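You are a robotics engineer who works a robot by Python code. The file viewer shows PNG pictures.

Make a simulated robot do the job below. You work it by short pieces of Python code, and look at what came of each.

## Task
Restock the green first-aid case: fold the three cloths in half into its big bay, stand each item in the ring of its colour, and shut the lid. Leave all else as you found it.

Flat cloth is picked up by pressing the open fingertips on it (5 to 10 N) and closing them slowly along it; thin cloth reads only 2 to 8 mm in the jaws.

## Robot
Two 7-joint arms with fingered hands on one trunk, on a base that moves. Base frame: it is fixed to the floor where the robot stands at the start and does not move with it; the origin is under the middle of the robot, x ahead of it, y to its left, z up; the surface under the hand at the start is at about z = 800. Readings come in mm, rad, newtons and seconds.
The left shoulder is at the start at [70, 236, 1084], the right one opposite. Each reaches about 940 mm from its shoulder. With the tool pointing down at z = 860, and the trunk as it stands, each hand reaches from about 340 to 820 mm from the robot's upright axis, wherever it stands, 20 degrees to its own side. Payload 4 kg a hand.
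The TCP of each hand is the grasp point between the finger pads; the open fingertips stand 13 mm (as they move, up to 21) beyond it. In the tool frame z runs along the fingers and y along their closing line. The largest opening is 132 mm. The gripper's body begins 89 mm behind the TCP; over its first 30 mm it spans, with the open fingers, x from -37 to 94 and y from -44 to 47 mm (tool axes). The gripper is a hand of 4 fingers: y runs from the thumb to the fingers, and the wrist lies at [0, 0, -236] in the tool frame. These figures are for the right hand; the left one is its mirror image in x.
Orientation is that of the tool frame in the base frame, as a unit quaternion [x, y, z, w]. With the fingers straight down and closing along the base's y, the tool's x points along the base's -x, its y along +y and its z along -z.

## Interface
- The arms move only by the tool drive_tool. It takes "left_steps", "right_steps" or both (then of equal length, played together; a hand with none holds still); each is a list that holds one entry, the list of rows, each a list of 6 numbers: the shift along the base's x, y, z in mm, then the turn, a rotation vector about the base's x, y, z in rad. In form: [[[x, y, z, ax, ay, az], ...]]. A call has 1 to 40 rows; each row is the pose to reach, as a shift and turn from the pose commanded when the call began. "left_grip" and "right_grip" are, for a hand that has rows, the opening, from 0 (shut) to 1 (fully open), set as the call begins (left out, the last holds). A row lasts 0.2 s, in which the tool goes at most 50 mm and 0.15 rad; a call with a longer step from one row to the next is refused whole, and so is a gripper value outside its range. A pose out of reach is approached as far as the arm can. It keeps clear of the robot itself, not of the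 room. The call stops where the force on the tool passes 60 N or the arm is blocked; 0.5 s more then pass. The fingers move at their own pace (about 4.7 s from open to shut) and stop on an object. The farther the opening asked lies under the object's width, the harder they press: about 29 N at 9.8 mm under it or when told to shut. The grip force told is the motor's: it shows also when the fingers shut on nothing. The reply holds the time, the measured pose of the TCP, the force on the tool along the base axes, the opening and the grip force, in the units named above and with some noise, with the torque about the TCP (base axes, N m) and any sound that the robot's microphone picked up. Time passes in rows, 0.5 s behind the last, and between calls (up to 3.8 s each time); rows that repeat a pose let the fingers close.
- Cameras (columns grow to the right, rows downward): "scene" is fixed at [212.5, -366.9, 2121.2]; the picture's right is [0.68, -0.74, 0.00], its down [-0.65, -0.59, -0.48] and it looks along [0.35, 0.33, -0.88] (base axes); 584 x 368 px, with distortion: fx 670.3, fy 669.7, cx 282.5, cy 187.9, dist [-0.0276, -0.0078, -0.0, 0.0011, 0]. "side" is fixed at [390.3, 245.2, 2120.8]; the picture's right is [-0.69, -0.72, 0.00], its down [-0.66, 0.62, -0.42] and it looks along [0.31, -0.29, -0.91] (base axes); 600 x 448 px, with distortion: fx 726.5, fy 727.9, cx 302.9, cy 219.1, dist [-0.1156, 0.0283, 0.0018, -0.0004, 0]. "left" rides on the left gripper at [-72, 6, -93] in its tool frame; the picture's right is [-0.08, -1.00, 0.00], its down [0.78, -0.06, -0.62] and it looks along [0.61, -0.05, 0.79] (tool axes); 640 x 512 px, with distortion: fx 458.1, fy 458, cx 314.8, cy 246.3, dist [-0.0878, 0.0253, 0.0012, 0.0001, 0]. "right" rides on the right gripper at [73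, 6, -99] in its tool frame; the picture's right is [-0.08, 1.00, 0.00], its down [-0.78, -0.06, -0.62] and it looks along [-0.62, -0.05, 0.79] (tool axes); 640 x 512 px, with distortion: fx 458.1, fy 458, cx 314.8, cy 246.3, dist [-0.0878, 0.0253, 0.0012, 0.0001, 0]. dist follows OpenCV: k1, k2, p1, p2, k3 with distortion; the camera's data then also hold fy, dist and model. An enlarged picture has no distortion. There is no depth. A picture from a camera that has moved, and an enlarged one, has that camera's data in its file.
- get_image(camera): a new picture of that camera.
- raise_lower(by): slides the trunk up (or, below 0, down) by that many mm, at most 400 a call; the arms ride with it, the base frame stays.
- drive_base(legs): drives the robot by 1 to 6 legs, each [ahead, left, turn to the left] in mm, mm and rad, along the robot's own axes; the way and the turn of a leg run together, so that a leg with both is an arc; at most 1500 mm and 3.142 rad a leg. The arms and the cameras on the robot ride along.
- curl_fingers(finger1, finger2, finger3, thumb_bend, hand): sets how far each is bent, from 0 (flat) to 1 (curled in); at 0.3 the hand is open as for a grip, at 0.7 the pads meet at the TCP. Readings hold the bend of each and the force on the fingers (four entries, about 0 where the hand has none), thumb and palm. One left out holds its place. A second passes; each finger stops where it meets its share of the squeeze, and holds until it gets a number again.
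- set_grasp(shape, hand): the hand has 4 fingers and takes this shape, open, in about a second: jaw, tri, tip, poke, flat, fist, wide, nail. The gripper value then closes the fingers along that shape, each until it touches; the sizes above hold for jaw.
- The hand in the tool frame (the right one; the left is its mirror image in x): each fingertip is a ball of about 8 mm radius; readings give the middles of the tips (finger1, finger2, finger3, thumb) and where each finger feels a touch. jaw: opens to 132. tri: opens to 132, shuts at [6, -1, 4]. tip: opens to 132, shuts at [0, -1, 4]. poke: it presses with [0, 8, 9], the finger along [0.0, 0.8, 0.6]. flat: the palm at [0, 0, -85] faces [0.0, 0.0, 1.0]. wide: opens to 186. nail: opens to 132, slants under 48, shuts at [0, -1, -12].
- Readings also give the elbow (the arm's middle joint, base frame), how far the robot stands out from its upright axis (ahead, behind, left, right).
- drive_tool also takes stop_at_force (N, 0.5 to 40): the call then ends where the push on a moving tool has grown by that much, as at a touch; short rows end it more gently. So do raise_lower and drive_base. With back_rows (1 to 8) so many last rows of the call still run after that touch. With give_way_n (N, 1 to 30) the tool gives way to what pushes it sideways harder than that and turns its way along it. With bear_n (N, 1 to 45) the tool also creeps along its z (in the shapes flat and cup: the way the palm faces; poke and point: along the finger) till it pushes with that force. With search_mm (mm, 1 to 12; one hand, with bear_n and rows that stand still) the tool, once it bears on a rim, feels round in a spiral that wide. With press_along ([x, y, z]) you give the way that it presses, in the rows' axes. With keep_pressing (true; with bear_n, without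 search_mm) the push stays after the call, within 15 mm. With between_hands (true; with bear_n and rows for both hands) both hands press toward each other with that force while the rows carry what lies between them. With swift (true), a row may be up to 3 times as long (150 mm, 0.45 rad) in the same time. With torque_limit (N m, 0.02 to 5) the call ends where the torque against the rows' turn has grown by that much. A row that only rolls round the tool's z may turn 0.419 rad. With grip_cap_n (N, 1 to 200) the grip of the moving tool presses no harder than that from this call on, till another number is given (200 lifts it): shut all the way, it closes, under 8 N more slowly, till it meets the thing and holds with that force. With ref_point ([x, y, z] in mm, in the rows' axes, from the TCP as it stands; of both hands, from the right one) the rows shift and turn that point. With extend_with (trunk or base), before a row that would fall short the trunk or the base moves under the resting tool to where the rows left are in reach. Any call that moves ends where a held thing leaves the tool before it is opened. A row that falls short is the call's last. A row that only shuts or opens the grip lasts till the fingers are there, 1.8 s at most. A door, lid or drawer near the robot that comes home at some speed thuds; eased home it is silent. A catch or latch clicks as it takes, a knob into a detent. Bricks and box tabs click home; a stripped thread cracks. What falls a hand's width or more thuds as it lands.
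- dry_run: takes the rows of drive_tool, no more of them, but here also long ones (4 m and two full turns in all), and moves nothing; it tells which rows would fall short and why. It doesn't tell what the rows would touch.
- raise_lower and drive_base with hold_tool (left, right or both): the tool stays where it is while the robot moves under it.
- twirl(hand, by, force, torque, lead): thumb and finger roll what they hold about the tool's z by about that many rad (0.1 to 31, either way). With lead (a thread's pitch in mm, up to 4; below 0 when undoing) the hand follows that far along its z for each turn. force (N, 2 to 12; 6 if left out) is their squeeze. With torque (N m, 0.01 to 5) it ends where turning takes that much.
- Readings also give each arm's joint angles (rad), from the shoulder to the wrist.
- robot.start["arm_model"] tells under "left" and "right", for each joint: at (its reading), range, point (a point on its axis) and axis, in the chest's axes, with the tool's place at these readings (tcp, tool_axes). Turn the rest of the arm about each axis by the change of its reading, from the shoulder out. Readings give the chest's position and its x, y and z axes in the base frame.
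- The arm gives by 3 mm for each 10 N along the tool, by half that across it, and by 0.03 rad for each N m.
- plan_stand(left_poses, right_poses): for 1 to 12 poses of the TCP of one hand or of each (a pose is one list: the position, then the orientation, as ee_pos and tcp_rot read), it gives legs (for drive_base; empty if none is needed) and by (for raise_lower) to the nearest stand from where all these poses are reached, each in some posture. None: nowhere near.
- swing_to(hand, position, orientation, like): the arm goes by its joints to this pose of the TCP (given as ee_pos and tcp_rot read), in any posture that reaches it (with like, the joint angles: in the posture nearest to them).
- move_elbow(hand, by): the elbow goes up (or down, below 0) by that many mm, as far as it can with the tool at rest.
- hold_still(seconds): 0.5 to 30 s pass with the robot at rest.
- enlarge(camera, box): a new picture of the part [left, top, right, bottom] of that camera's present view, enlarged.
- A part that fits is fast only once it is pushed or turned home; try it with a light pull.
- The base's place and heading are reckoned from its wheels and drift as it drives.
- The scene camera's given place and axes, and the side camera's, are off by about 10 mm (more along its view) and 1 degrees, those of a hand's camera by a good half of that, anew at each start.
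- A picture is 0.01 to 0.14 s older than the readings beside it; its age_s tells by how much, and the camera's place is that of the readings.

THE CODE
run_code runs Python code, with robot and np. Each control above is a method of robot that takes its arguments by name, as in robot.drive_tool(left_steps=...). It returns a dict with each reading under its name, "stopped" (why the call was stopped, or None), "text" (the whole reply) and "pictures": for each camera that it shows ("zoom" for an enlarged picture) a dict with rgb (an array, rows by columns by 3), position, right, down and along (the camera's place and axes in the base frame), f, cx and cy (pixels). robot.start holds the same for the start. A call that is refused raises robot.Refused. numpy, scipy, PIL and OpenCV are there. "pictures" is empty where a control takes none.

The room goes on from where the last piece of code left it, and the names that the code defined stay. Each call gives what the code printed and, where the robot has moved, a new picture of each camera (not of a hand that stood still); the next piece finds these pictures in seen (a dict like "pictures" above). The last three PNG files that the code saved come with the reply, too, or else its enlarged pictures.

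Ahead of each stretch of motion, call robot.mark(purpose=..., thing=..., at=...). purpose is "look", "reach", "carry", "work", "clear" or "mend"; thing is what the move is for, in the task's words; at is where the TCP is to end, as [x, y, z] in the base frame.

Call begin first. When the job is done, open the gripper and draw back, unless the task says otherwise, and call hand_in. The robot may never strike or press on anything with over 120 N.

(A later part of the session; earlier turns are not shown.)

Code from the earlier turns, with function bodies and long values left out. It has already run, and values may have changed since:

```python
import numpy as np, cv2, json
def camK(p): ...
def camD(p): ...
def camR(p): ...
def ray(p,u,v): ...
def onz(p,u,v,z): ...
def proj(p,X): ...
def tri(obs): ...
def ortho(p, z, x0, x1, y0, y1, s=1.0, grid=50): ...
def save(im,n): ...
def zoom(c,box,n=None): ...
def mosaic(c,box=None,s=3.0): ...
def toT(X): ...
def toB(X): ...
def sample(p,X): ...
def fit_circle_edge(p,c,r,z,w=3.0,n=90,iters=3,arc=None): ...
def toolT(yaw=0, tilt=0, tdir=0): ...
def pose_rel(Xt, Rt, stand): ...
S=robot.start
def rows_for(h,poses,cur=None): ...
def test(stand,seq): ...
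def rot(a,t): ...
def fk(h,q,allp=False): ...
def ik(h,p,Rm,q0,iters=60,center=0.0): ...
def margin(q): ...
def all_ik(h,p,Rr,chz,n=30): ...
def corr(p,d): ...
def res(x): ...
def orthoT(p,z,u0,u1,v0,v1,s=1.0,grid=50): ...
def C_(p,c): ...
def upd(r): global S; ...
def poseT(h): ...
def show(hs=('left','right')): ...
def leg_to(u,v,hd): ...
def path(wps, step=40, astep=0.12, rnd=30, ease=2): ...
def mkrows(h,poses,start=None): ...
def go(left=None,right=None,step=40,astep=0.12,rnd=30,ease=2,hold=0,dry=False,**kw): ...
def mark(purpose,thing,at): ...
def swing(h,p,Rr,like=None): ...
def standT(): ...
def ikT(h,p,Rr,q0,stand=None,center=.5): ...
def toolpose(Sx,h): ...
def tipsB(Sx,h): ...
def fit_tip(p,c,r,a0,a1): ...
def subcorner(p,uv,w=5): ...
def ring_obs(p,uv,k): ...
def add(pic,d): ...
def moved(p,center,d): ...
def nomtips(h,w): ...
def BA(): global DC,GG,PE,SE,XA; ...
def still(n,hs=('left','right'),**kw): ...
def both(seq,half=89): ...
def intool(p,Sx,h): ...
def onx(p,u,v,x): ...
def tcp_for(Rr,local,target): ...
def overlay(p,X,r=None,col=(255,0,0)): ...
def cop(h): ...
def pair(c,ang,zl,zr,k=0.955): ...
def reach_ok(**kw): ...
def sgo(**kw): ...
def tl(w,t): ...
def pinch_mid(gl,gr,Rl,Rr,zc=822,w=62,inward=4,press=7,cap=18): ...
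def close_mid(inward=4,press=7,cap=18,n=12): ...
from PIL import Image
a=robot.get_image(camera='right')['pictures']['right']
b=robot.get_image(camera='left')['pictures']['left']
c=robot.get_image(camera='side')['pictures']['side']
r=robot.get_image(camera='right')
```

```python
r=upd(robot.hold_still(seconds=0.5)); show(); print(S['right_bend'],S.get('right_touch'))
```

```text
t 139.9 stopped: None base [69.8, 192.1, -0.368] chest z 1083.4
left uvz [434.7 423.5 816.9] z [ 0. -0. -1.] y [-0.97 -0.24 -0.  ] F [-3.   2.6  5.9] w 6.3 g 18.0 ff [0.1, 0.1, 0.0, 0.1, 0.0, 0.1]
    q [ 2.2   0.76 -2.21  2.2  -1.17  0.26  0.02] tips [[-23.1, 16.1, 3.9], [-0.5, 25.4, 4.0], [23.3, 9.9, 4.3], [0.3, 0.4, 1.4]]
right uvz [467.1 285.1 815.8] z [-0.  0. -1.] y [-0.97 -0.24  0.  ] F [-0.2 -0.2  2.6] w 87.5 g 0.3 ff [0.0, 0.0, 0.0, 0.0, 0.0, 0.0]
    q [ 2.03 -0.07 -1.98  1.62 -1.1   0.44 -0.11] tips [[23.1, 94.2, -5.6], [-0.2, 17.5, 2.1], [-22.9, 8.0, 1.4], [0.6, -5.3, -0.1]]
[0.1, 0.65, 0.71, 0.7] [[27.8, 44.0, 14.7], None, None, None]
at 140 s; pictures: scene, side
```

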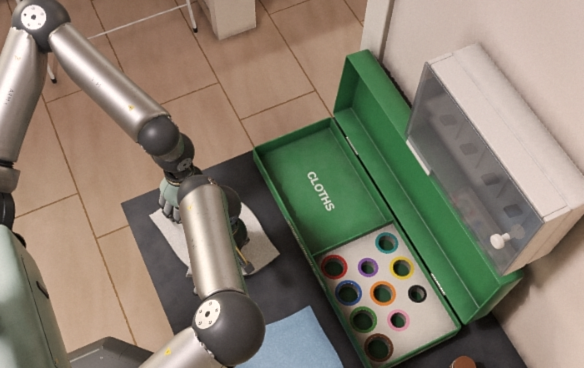

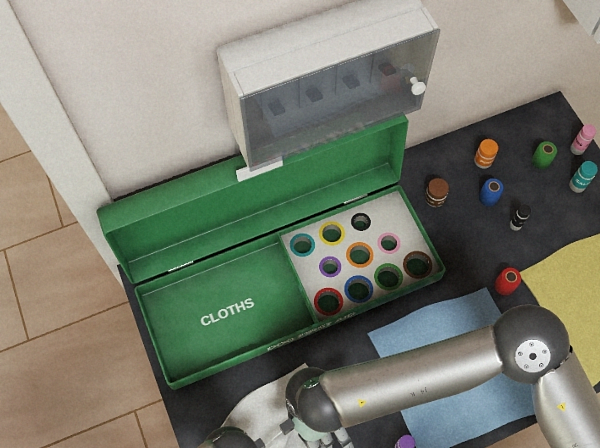

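```python
a,Ra=poseT('left'); b,Rb=poseT('right'); c=(a+b)/2; d=(a-b)*[1,1,0]; d/=np.linalg.norm(d)
L=[(np.r_[(c+d*69)[:2],850],Ra),([470,354+68,975],toolT(90,8))]
Rr_=[(np.r_[(c-d*69)[:2],850],Rb),([470,354-68,975],toolT(90,8))]
mark('mend','white cloth',[470,354,975])
sgo(left=L,right=Rr_,step=18,rnd=20,grip_cap_n=13); show()
```

```text
t 142.8 stopped: None base [69.8, 192.1, -0.368] chest z 1083.2
left uvz [471.4 421.3 973.1] z [ 0.14  0.   -0.99] y [-0.99 -0.   -0.14] F [-0.7 -0.4 -0.1] w 4.6 g 13.3 ff [0.0, 0.0, 0.0, 0.1, 0.0, 0.0]
    q [ 2.56  0.72 -2.16  2.11 -1.28  0.52 -0.29] tips [[-22.4, 15.4, 4.1], [0.4, 25.2, 5.1], [23.0, 8.0, 5.3], [0.3, 0.4, 1.4]]
right uvz [469.9 286.2 974. ] z [ 0.14  0.   -0.99] y [-0.99  0.01 -0.14] F [ 0.   0.4 -0.2] w 87.5 g 0.1 ff [0.1, 0.0, 0.1, 0.1, 0.0, 0.0]
    q [ 2.35 -0.04 -1.85  1.64 -1.22  0.61  0.12] tips [[23.1, 94.2, -5.6], [-0.2, 17.5, 2.1], [-22.9, 2.4, 0.1], [0.6, -5.3, -0.1]]
at 143 s; pictures: scene, right, left, side
```

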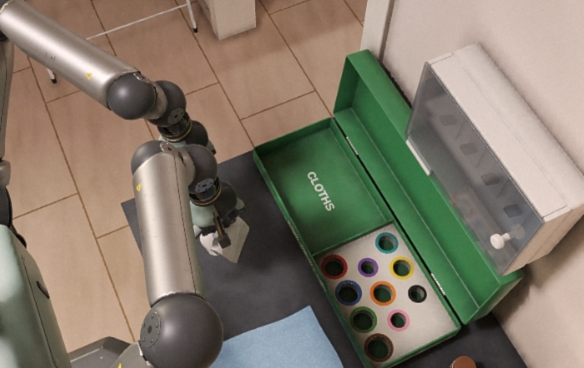

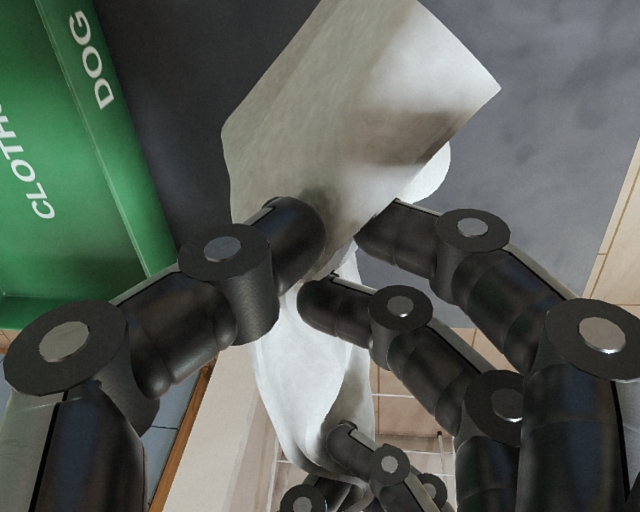

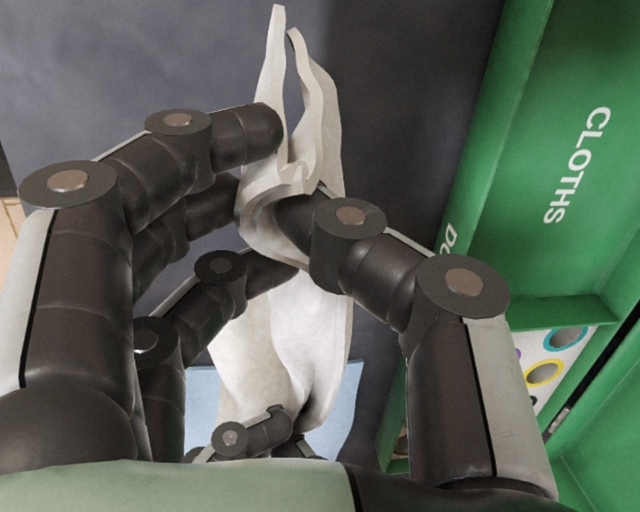

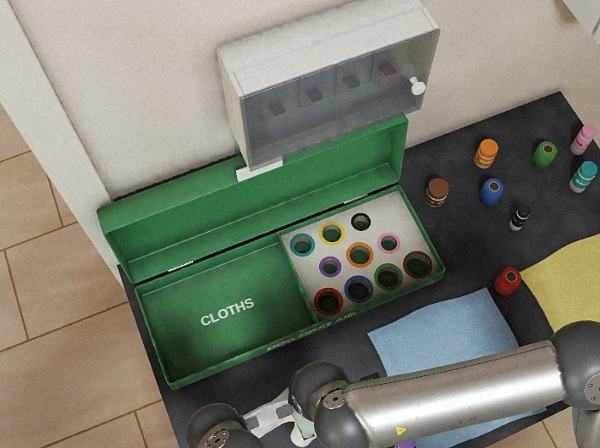

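```python
z1=zoom('scene',[170,190,280,280],'a.png'); z2=zoom('side',[220,365,350,448],'b.png')
PH={h:robot.get_image(camera=h)['pictures'][h] for h in ('left','right')}
Image.fromarray(np.hstack([PH['right']['rgb'],PH['left']['rgb']])).resize((1920,768)).save('c.png')
```

```text
at 145 s; pictures: a.png, b.png, c.png
```

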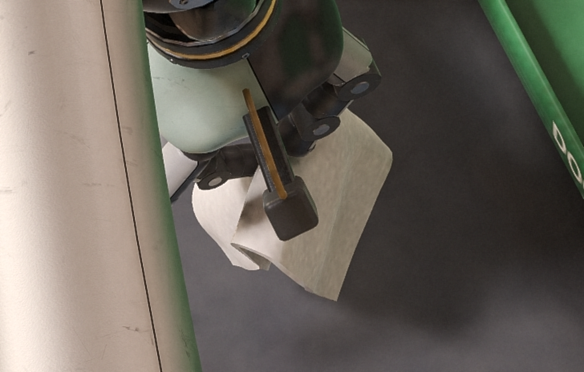

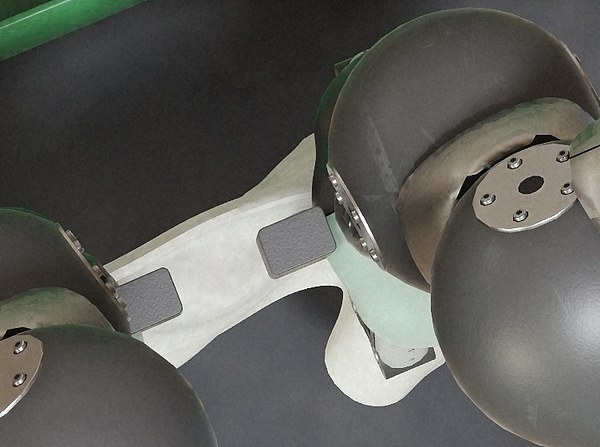

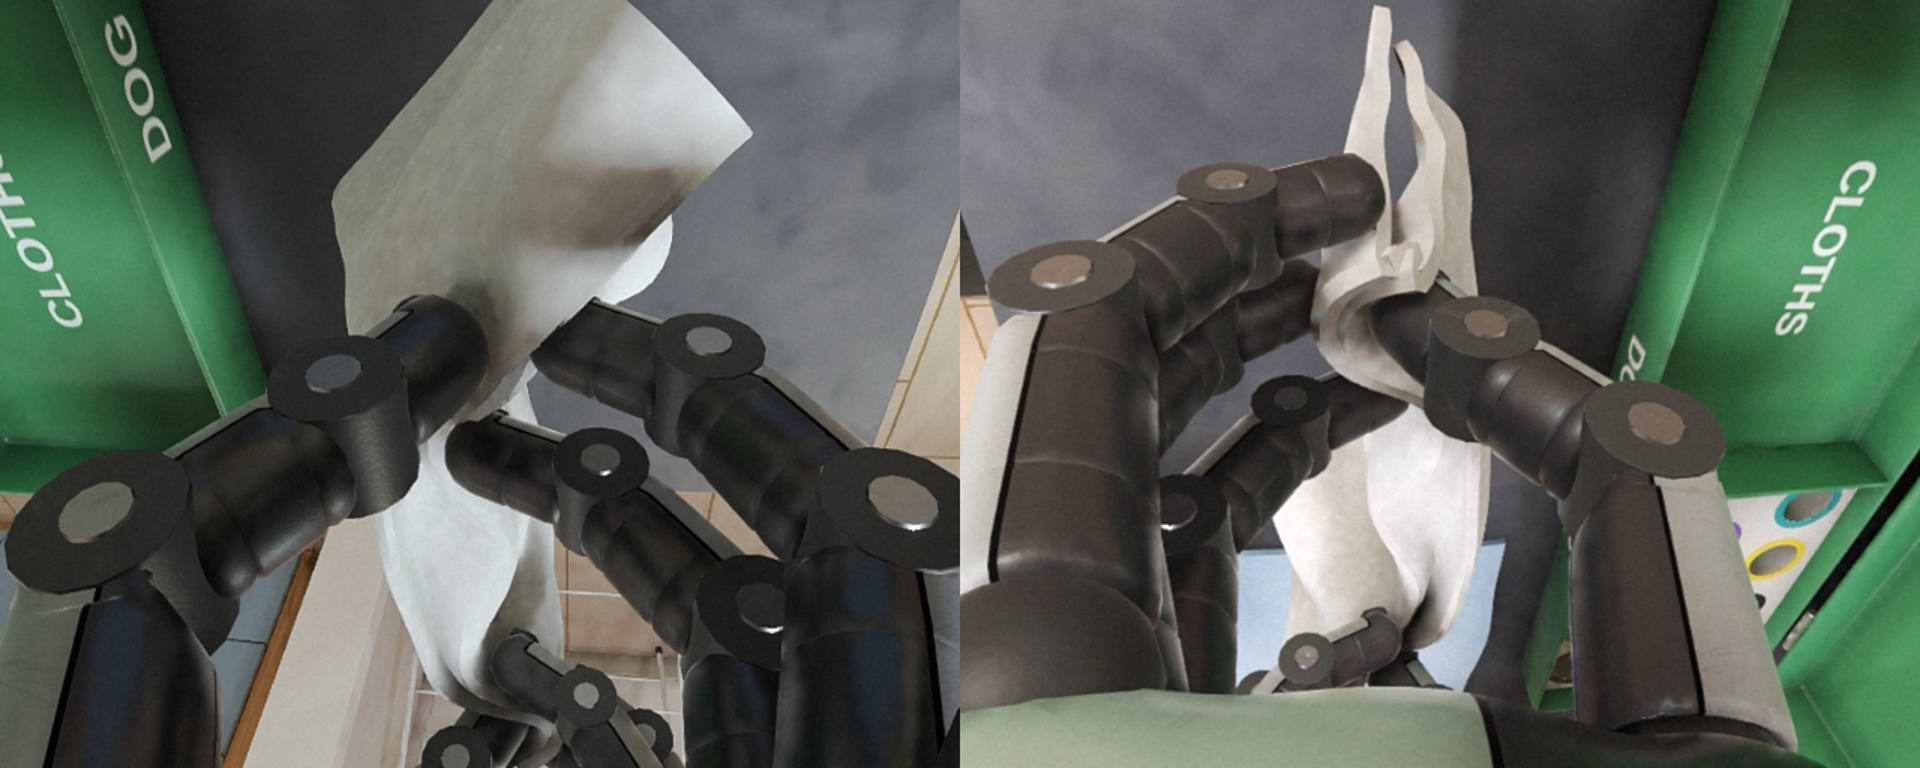

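```python
zs=C_(z1,'scene'); zd=C_(z2,'side'); pr=C_(PH['right'],'right'); pl=C_(PH['left'],'left')
X,e=tri([(zs,231,244),(pr,501,89)]); print('fold end',toT(X).round(),e)
X,e=tri([(zs,392,152),(pr,222,128)]); print('far bulge',toT(X).round(),e)
for z in [840,850,860,870]: print(z,'corner far right',toT(onz(zs,338,300,z)).round(),'near',toT(onz(zs,268,270,z)).round(),'left near',toT(onz(pl,(1380-960)/1.5,7/1.5,z)).round(),'left far',toT(onz(pl,(1403-960)/1.5,42/1.5,z)).round(), 'side bulge',toT(onz(zd,380,406,z)).round())
for z in [880,900,920,940]: print(z,toT(onz(zd,380,406,z)).round(),toT(onz(zd,325,360,z)).round(),toT(onz(zd,315,135,z)).round())
```

```text
fold end [428. 251. 966.] [2.01301267690436, 2.0130126769043133]
far bulge [527. 301. 874.] [0.06433556373158685, 0.06433556373155624]
840 corner far right [476. 254. 840.] near [450. 283. 840.] left near [473. 455. 840.] left far [482. 444. 840.] side bulge [432. 310. 840.]
850 corner far right [475. 250. 850.] near [450. 279. 850.] left near [473. 456. 850.] left far [480. 446. 850.] side bulge [430. 311. 850.]
860 corner far right [473. 246. 860.] near [449. 275. 860.] left near [472. 458. 860.] left far [479. 448. 860.] side bulge [429. 311. 860.]
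870 corner far right [472. 242. 870.] near [448. 271. 870.] left near [471. 460. 870.] left far [478. 451. 870.] side bulge [428. 312. 870.]
880 [427. 312. 880.] [449. 324. 880.] [525. 297. 880.]
900 [424. 313. 900.] [446. 325. 900.] [521. 298. 900.]
920 [422. 314. 920.] [443. 326. 920.] [517. 299. 920.]
940 [419. 315. 940.] [440. 327. 940.] [513. 301. 940.]
at 145 s; pictures: none, as the robot has not moved
```

```python
r=upd(robot.curl_fingers(finger1=0.67,finger3=0.67,hand='right')); show()
def lay_seq(vc,dz=0):
    return [(560,vc,980,12),(680,vc,980,24),(778,vc,960,32)]
print(reach_ok(**both(lay_seq(361)+[(783,361,925,32),(745,361,875,36),(688,361,853,42)],69),step=25))
```

```text
t 146.4 stopped: None base [69.9, 192.1, -0.368] chest z 1083.2
left uvz [471.2 421.2 972.9] z [ 0.14  0.   -0.99] y [-0.99 -0.   -0.14] F [-0.6 -0.1  0. ] w 4.6 g 13.1 ff [0.0, 0.1, 0.0, 0.1, 0.0, 0.0]
    q [ 2.56  0.72 -2.16  2.11 -1.28  0.52 -0.28] tips [[-22.4, 15.4, 4.1], [0.4, 25.2, 5.1], [23.0, 8.0, 5.3], [0.3, 0.4, 1.4]]
right uvz [470.4 286.3 974.1] z [ 0.14  0.   -0.99] y [-0.99  0.01 -0.14] F [ 0.1  0.1 -0.1] w 61.6 g 0.0 ff [0.0, 0.0, 0.1, 0.0, 0.1, 0.0]
    q [ 2.35 -0.04 -1.85  1.63 -1.22  0.61  0.12] tips [[22.5, 68.5, 7.9], [-0.2, 17.5, 2.1], [-22.8, 13.1, 6.3], [-0.1, -3.9, 0.2]]
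NOT IN REACH ["right hand would fall short: row 13, 14, 15 (row 13: the arm would meet the robot's body; short by 15.0 mm and 0.017 rad; another posture of the arm reaches the last pose; with extend_with the robot looks for a place from which the rows are in reach)"]
False
at 146 s; pictures: scene, right, side
```

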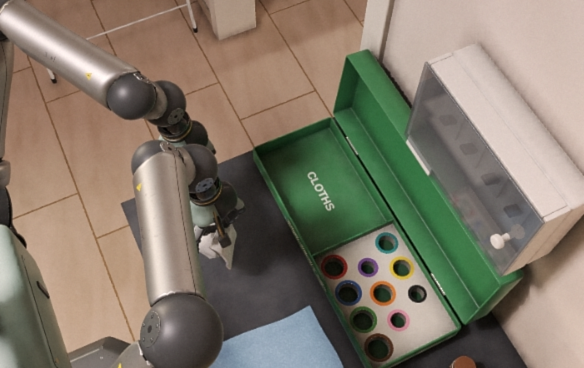

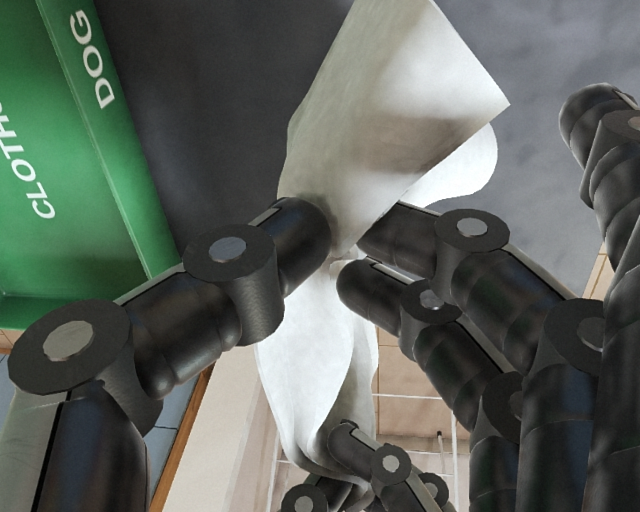

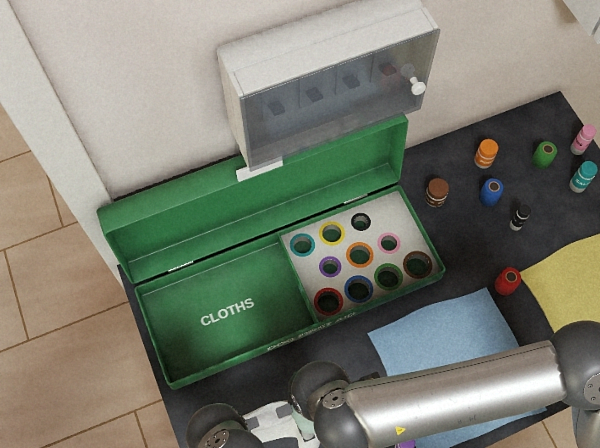

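```python
for vc in (361,357):
  for um,t in [(778,36),(778,40),(770,36),(770,40),(760,36),(785,42)]:
    seq=[(560,vc,980,16),(680,vc,980,t-6),(um-3,vc,962,t),(um,vc,925,t),(740,vc,875,max(t,38)),(688,vc,853,42)]
    print(vc,um,t,reach_ok(**both(seq,69),step=25))
```

```text
361 778 36 True
361 778 40 True
361 770 36 True
361 770 40 True
361 760 36 True
361 785 42 True
357 778 36 True
357 778 40 True
357 770 36 True
357 770 40 True
357 760 36 True
357 785 42 True
at 148 s; pictures: scene, right, side
```

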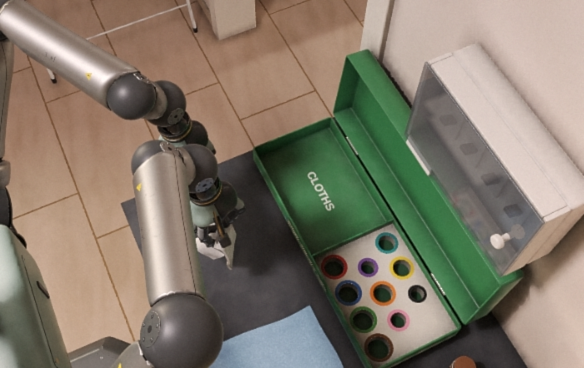

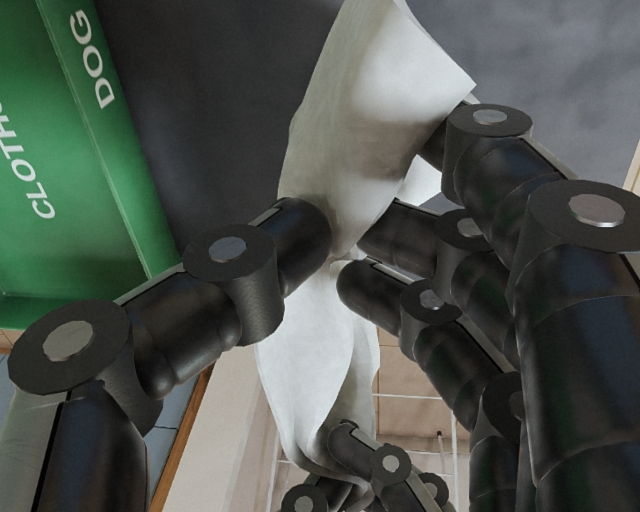

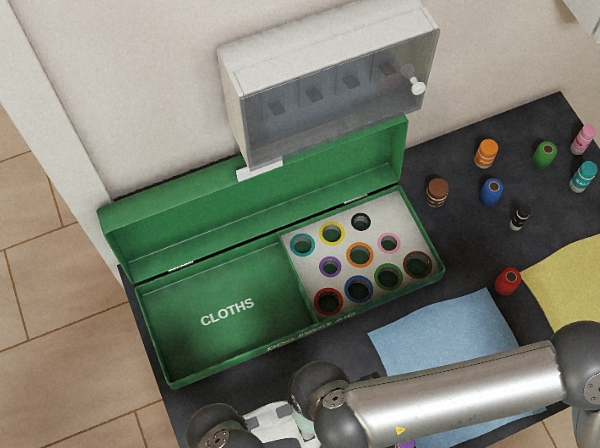

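```python
mark('carry','white cloth',[775,361,955])
sgo(**both([(560,361,982,16),(680,361,982,30),(775,361,958,36)],70),step=22); show()
```

```text
t 152.8 stopped: None base [69.9, 192.1, -0.368] chest z 1083.5
left uvz [775.3 430.9 957.3] z [ 0.59 -0.01 -0.81] y [-0.81  0.   -0.59] F [-0.7 -0.5 -0.1] w 4.0 g 13.6 ff [0.0, 0.0, 0.0, 0.0, 0.1, 0.0]
    q [ 2.16  0.49 -2.21  1.37 -0.92  0.09 -0.65] tips [[-22.2, 15.2, 3.1], [0.2, 25.6, 3.7], [23.6, 6.8, 4.9], [-0.3, -0.4, 2.1]]
right uvz [775.1 289.7 958.1] z [ 0.59 -0.   -0.81] y [-0.81  0.   -0.59] F [0.  0.  0.1] w 13.9 g 0.0 ff [0.0, 0.0, 0.0, 0.0, 0.0, 0.0]
    q [ 2.01 -0.33 -2.19  0.69 -1.06  0.28 -0.41] tips [[22.9, 13.6, 5.5], [-0.2, 17.5, 2.1], [-22.8, 13.1, 6.3], [-0.3, -2.9, -0.4]]
at 153 s; pictures: scene, right, left, side
```

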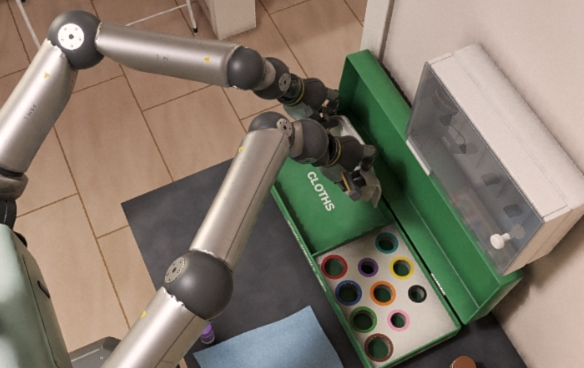

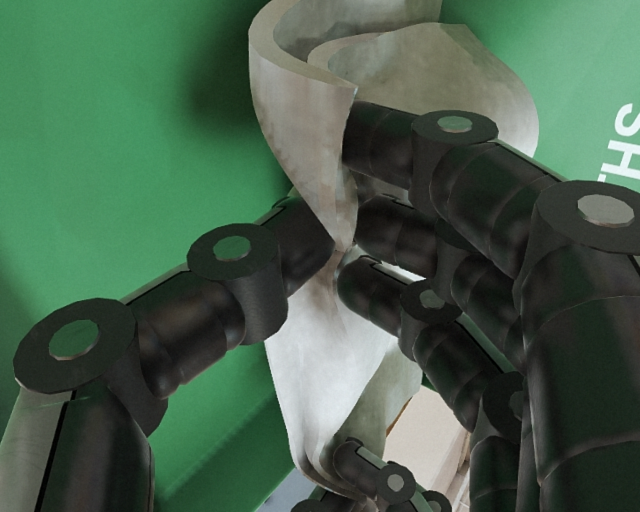

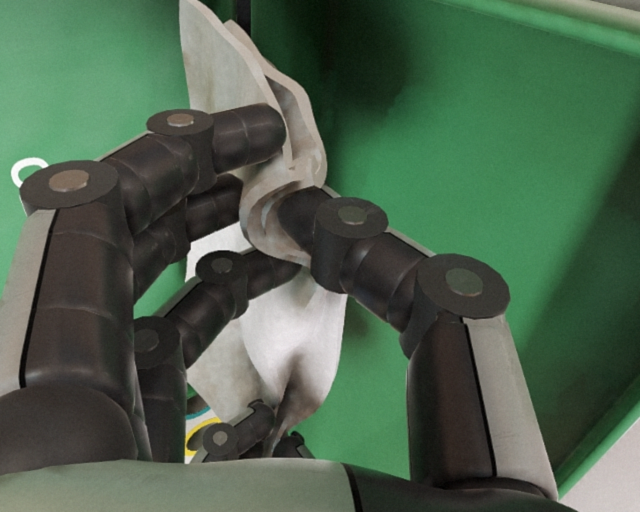

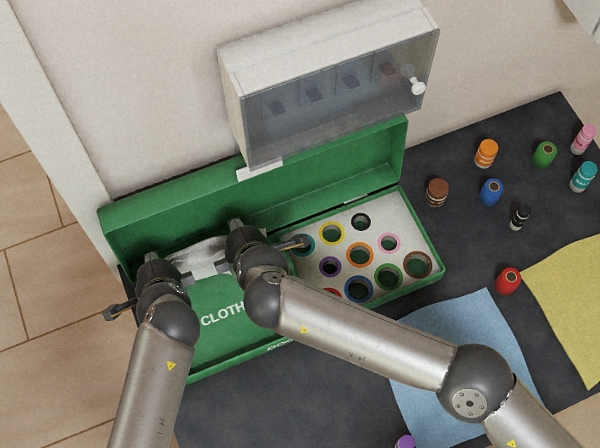

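```python
z1=zoom('scene',[300,100,420,220],'a.png'); z2=zoom('side',[130,200,290,320],'b.png')
zs=C_(z1,'scene'); zd=C_(z2,'side')
PH={h:seen[h] for h in ('left','right')}; pr=C_(PH['right'],'right'); pl=C_(PH['left'],'left')
for z in [835,845,855]: print(z,toT(onz(pl,181,0,z)).round(),toT(onz(pl,230,20,z)).round(),'|',toT(onz(pr,440,22,z)).round(),toT(onz(pr,538,130,z)).round(),toT(onz(pr,470,25,z)).round())
```

```text
835 [791. 467. 835.] [815. 457. 835.] | [796. 266. 835.] [749. 304. 835.] [783. 266. 835.]
845 [787. 469. 845.] [810. 459. 845.] | [791. 264. 845.] [747. 300. 845.] [779. 264. 845.]
855 [783. 471. 855.] [805. 462. 855.] | [787. 261. 855.] [745. 296. 855.] [776. 261. 855.]
at 153 s; pictures: a.png, b.png
```

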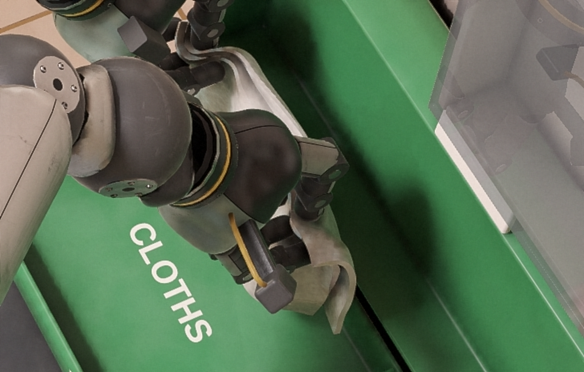

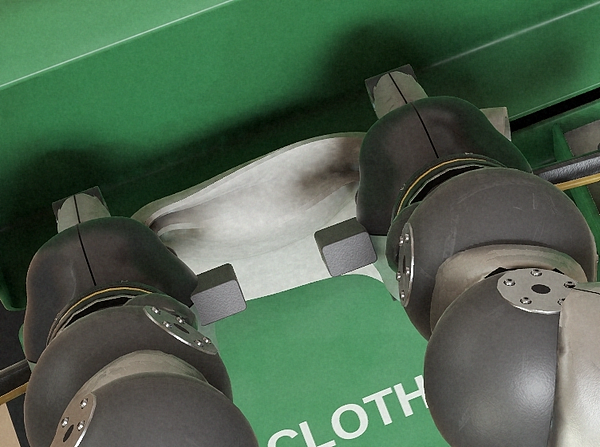

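```python
mark('carry','white cloth',[692,358,858])
sgo(**both([(772,359,935,36),(757,358,905,36),(725,358,872,37),(692,358,858,38)],70),step=12,rnd=15); show()
z1=zoom('scene',[270,120,410,260],'a.png'); z2=zoom('side',[130,220,310,380],'b.png')
```

```text
t 156.9 stopped: None base [69.9, 192.1, -0.368] chest z 1084.3
left uvz [691.5 428.3 857.8] z [ 0.62  0.   -0.79] y [-0.79 -0.   -0.62] F [-0.3  0.2 -0.3] w 4.0 g 12.8 ff [0.0, 0.1, 0.1, 0.0, 0.1, 0.0]
    q [ 2.02  0.71 -2.12  1.8  -0.93 -0.31 -0.53] tips [[-22.2, 15.2, 3.1], [0.2, 25.6, 3.7], [23.6, 6.8, 4.9], [-0.3, -0.4, 2.1]]
right uvz [691.1 289.6 857.3] z [ 0.61  0.   -0.79] y [-0.79 -0.01 -0.61] F [ 0.2 -0.2  0.2] w 13.9 g 0.1 ff [0.1, 0.0, 0.0, 0.1, 0.0, 0.0]
    q [ 1.95 -0.14 -2.04  1.29 -1.08 -0.16 -0.12] tips [[22.9, 13.6, 5.5], [-0.2, 17.5, 2.1], [-22.8, 13.1, 6.3], [-0.3, -2.9, -0.4]]
at 157 s; pictures: scene, right, left, side, a.png, b.png
```

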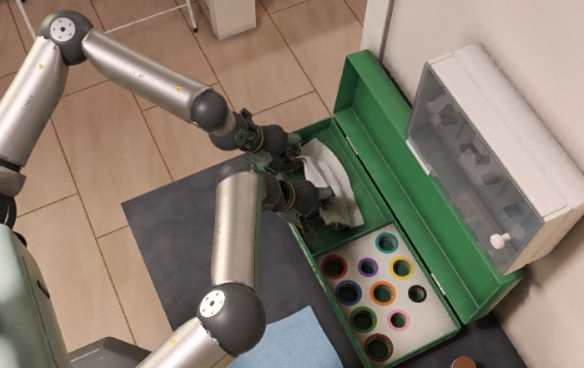

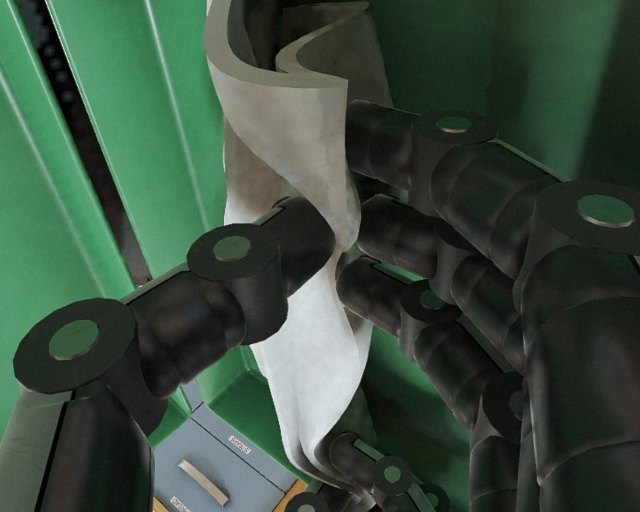

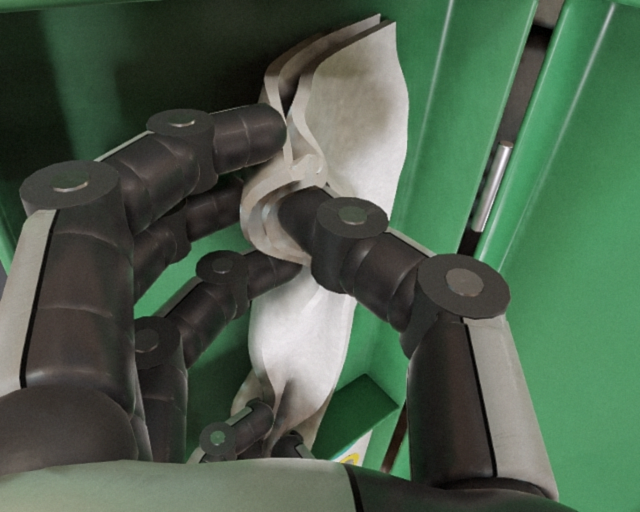

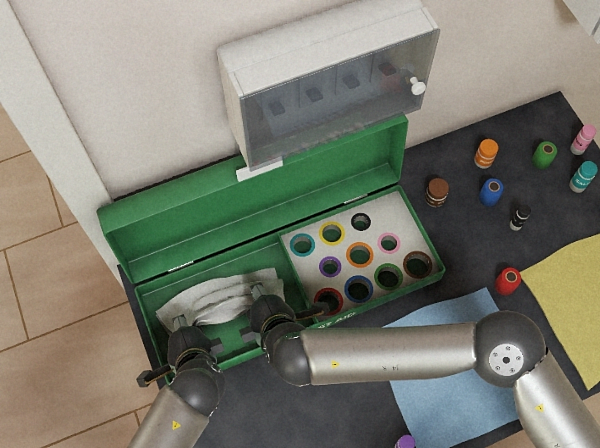

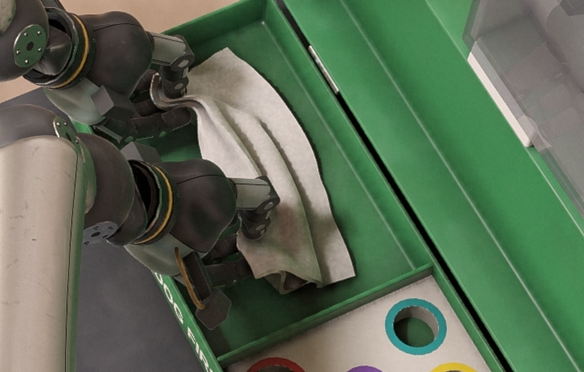

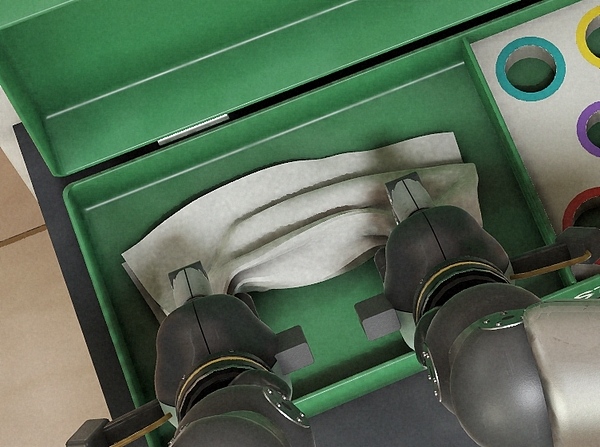

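```python
zs=C_(z1,'scene'); zd=C_(z2,'side')
o1=orthoT(zs,811,600,830,190,500,2.5,50); o2=orthoT(zd,811,600,830,190,500,2.5,50)
save(np.hstack([o1,o2]),'a.png')
for n,(a,b) in dict(farL=((228,48),(123,252)),farR=((355,276),(454,132)),pleatR=((321,283),(477,165))).items():
    X,e=tri([(zs,*a),(zd,*b)]); print(n,toT(X).round(),np.round(e,1))
z3=zoom('scene',[315,195,375,240],'b.png'); 
z4=zoom('right',[160,0,480,256],'c.png')
```

```text
farL [767. 468. 818.] [0.1 0.1]
farR [762. 229. 813.] [0.4 0.4]
pleatR [726. 227. 837.] [1.3 1.3]
at 157 s; pictures: a.png, b.png, c.png
```

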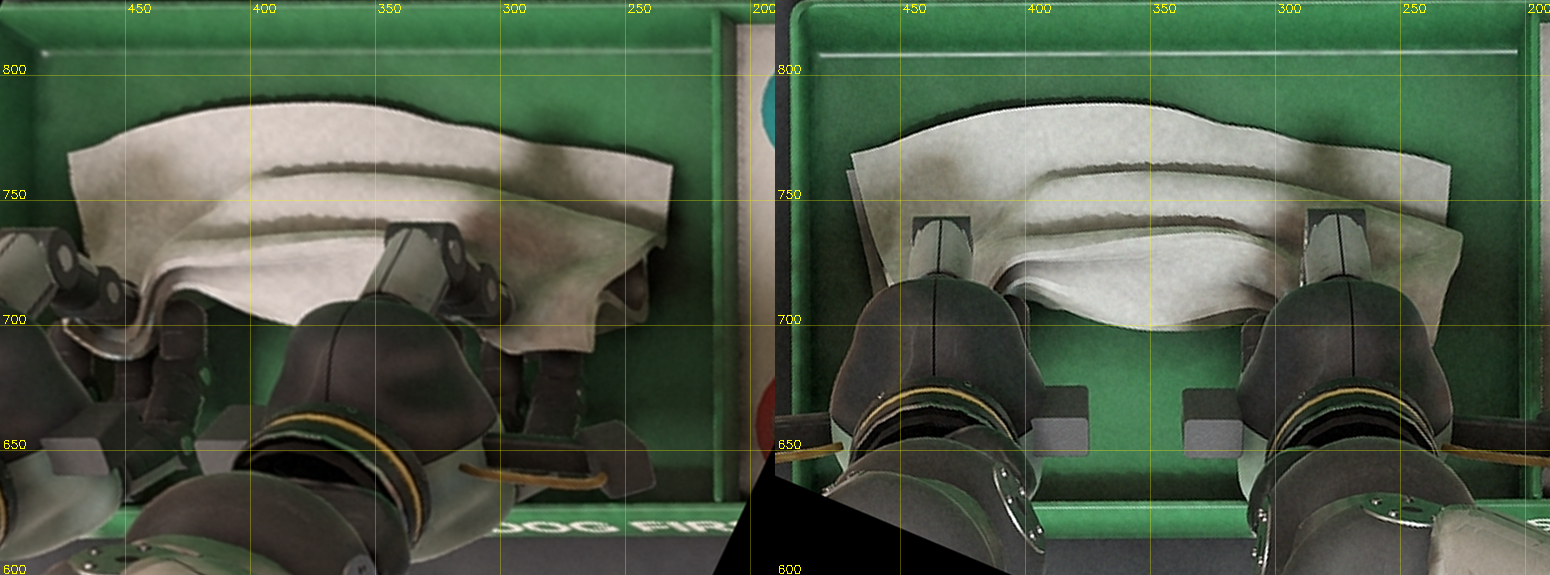

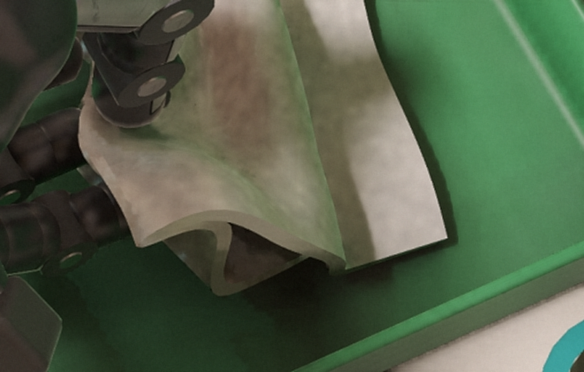

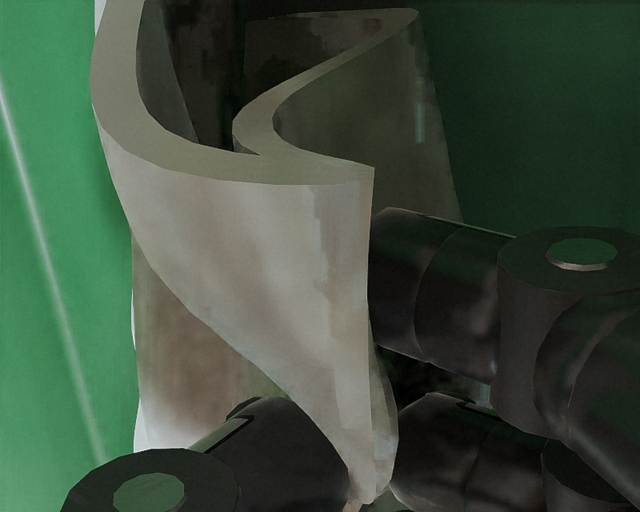

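```python
seq=[(691,846,24),(686,834,11),(684,827,7)]
kw=dict(left=[([u,428,z],toolT(90,t)) for u,z,t in seq],right=[([u-3,287,z],toolT(90,t)) for u,z,t in seq])
mark('carry','white cloth',[683,358,827])
sgo(**kw,step=8,astep=0.08,rnd=8,stop_at_force=4); show()
z1=zoom('scene',[270,120,410,260],'a.png'); z2=zoom('side',[130,220,310,380],'b.png')
```

```text
NOT IN REACH ["right hand would fall short: row 9 (row 9: the arm would meet the robot's body; short by 4.0 mm and 0.035 rad; another posture of the arm reaches the last pose; with extend_with the robot looks for a place from which the rows are in reach)"]
Traceback (most recent call last):
  File "code79", line 4, in <module>
    sgo(**kw,step=8,astep=0.08,rnd=8,stop_at_force=4); show()
    ~~~^^^^^^^^^^^^^^^^^^^^^^^^^^^^^^^^^^^^^^^^^^^^^^
  File "code57", line 11, in sgo
    if not reach_ok(**kw): raise RuntimeError('out of reach')
                           ^^^^^^^^^^^^^^^^^^^^^^^^^^^^^^^^^^
RuntimeError: out of reach
at 157 s; pictures: scene, side
```

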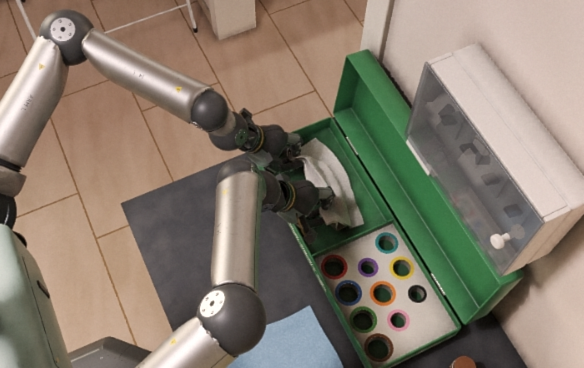

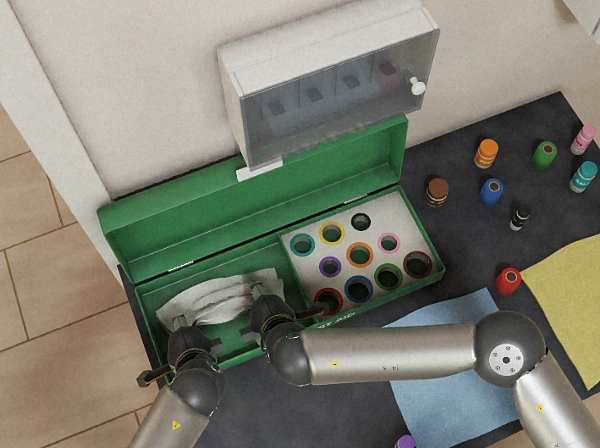

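```python
kw=dict(left=[([u,428,z],toolT(90,t)) for u,z,t in seq],right=[([u,287,z],toolT(90,t)) for u,z,t in [(688,846,26),(684,834,16),(682,827,12)]])
sgo(**kw,step=8,astep=0.08,rnd=8,stop_at_force=4); show()
z1=zoom('scene',[270,120,410,260],'a.png'); z2=zoom('side',[130,220,310,380],'b.png')
```

```text
t 159.2 stopped: None base [69.9, 192.1, -0.368] chest z 1084.4
left uvz [684.5 427.9 828.6] z [ 0.12 -0.   -0.99] y [-0.99 -0.   -0.12] F [-0.4 -0.5  1.9] w 4.5 g 12.8 ff [0.0, 0.0, 0.0, 0.1, 0.0, 0.1]
    q [ 1.94  0.41 -2.13  1.2  -1.21  0.37 -0.77] tips [[-22.2, 15.2, 3.1], [-0.2, 25.7, 5.0], [23.6, 6.8, 4.9], [-0.4, 1.8, 0.6]]
right uvz [683.5 287.3 829. ] z [ 0.21 -0.   -0.98] y [-0.98  0.   -0.21] F [ 1.3 -0.1  2.6] w 13.5 g 0.0 ff [0.0, 0.0, 0.0, 0.1, 0.0, 0.0]
    q [ 1.83 -0.36 -2.15  0.62 -1.23  0.5  -0.52] tips [[22.7, 12.9, 5.2], [0.1, 19.3, 2.3], [-22.8, 13.1, 6.3], [0.1, -2.0, -0.1]]
at 159 s; pictures: scene, right, left, side, a.png, b.png
```

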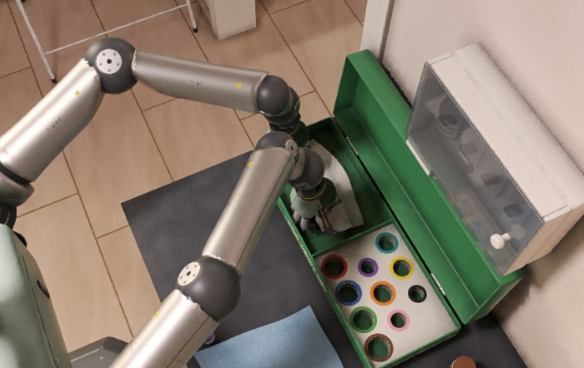

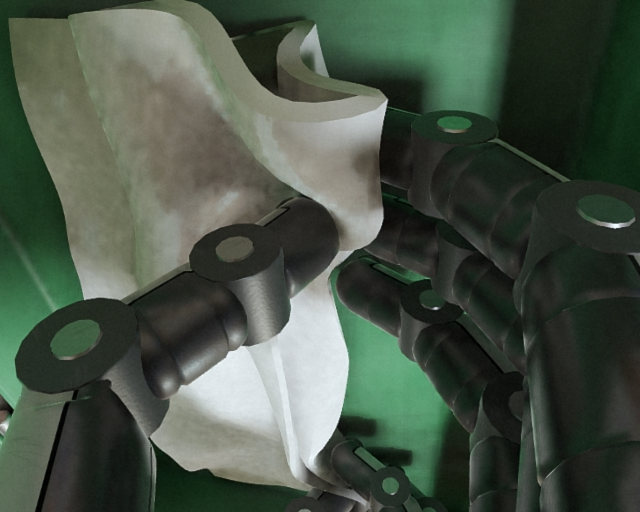

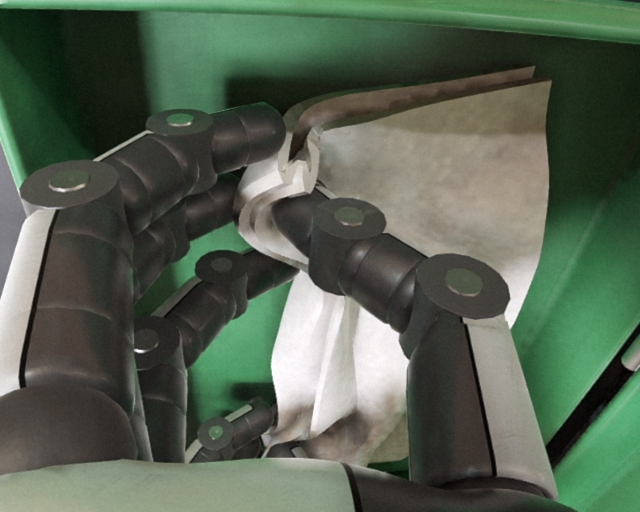

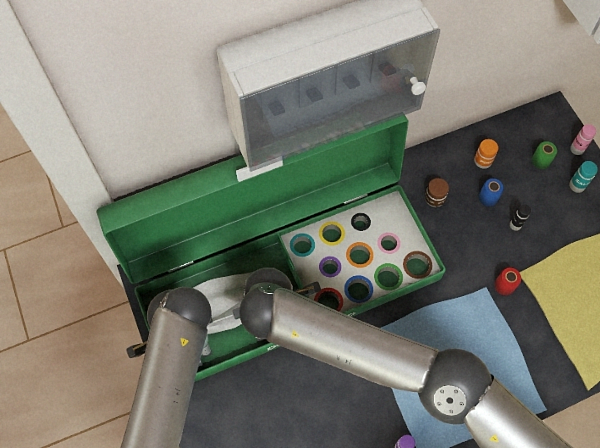

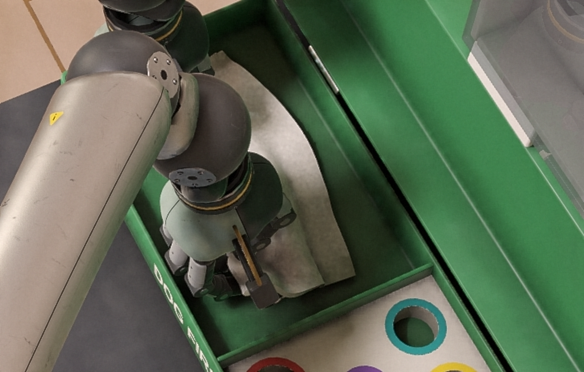

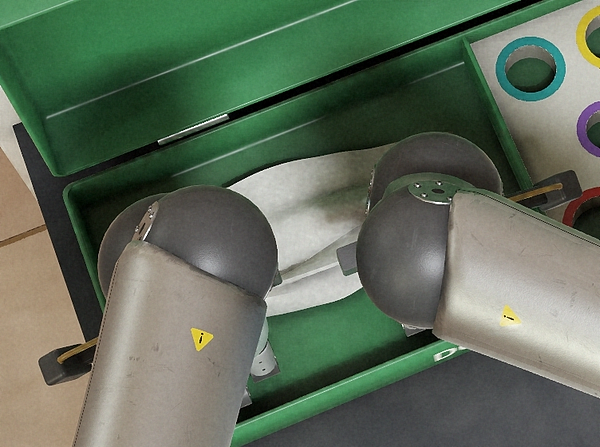

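```python
mark('mend','white cloth',[778,358,942])
sgo(**both([(692,358,860,22),(735,358,905,32),(778,358,944,37)],71),step=16,rnd=15); show()
z1=zoom('scene',[300,100,420,220],'a.png')
```

```text
t 162.8 stopped: None base [69.8, 192.1, -0.368] chest z 1083.7
left uvz [778.  428.3 942.6] z [ 0.6   0.01 -0.8 ] y [-0.8  0.  -0.6] F [-0.5  0.  -0.3] w 3.8 g 12.6 ff [0.0, 0.0, 0.0, 0.0, 0.1, 0.1]
    q [ 2.08  0.53 -2.1   1.38 -0.96 -0.02 -0.68] tips [[-23.4, 14.0, 3.3], [0.3, 24.7, 4.1], [23.6, 6.8, 4.9], [0.8, 0.6, 2.2]]
right uvz [776.6 285.6 942.3] z [ 0.6 -0.  -0.8] y [-0.8 -0.  -0.6] F [0.1 0.  0.1] w 13.5 g 0.1 ff [0.1, 0.0, 0.1, 0.0, 0.0, 0.1]
    q [ 1.97 -0.28 -2.09  0.73 -1.09  0.15 -0.46] tips [[22.7, 12.9, 5.2], [-0.3, 17.6, 1.7], [-22.8, 13.1, 6.3], [0.1, -2.0, -0.1]]
at 163 s; pictures: scene, right, left, side, a.png
```

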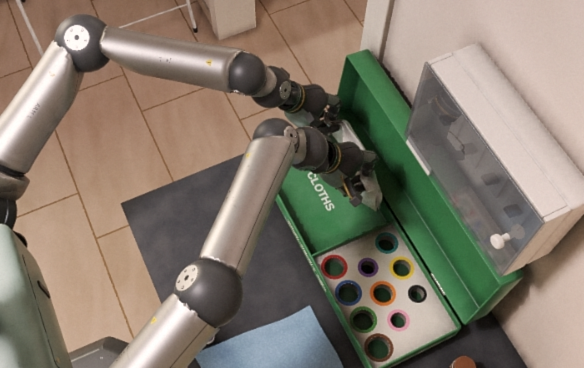

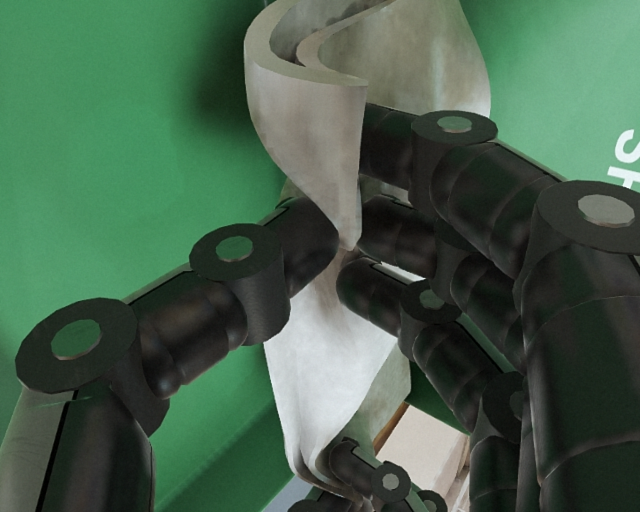

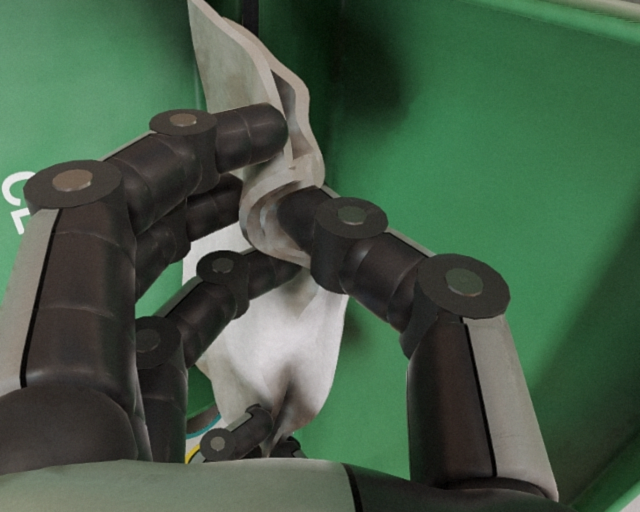

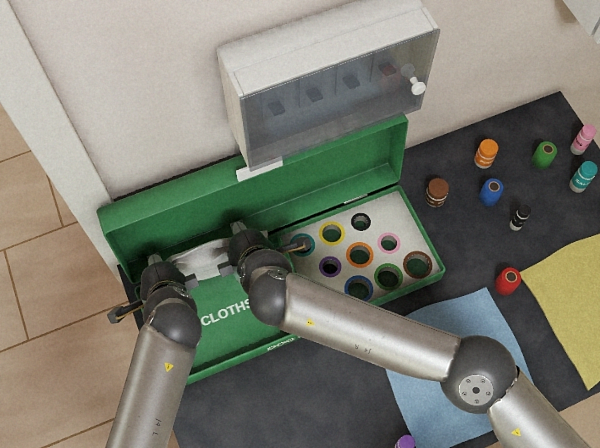

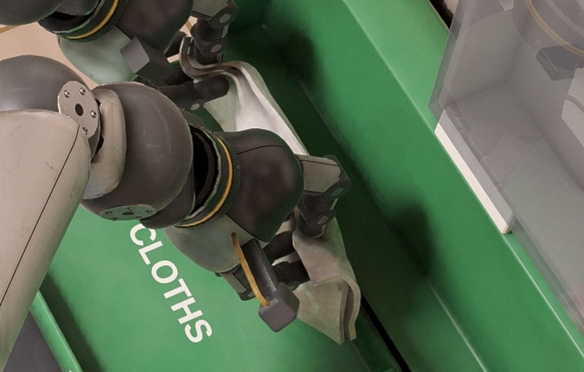

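```python
mark('mend','white cloth',[705,357,848])
sgo(**both([(774,357,922,37),(760,357,902,37),(729,357,869,36),(707,357,848,33)],71),step=11,rnd=12); show()
z1=zoom('scene',[270,120,410,260],'a.png'); z2=zoom('side',[130,220,310,380])
zs=C_(z1,'scene'); zd=C_(z2,'side')
save(np.hstack([orthoT(zs,811,600,830,190,500,2.5,50),orthoT(zd,811,600,830,190,500,2.5,50)]),'b.png')
```

```text
t 166.6 stopped: None base [69.9, 192.1, -0.368] chest z 1083.7
left uvz [706.5 429.  848.1] z [ 0.54 -0.   -0.84] y [-0.84 -0.   -0.54] F [-0.5  0.4 -0.1] w 2.5 g 13.2 ff [0.0, 0.0, 0.0, 0.0, 0.0, 0.0]
    q [ 2.    0.65 -2.11  1.66 -0.95 -0.18 -0.58] tips [[-23.4, 14.0, 3.3], [0.1, 24.6, 5.5], [23.6, 6.8, 4.9], [0.8, 0.6, 2.2]]
right uvz [706.9 287.4 848.2] z [ 0.54 -0.   -0.84] y [-0.84  0.   -0.54] F [0.  0.  0.3] w 13.5 g 0.0 ff [0.0, 0.0, 0.1, 0.0, 0.1, 0.1]
    q [ 1.89 -0.16 -2.01  1.12 -1.1  -0.06 -0.25] tips [[22.7, 12.9, 5.2], [-0.3, 17.6, 1.7], [-22.8, 13.1, 6.3], [0.1, -2.0, -0.1]]
at 167 s; pictures: scene, right, left, side, a.png, b.png
```

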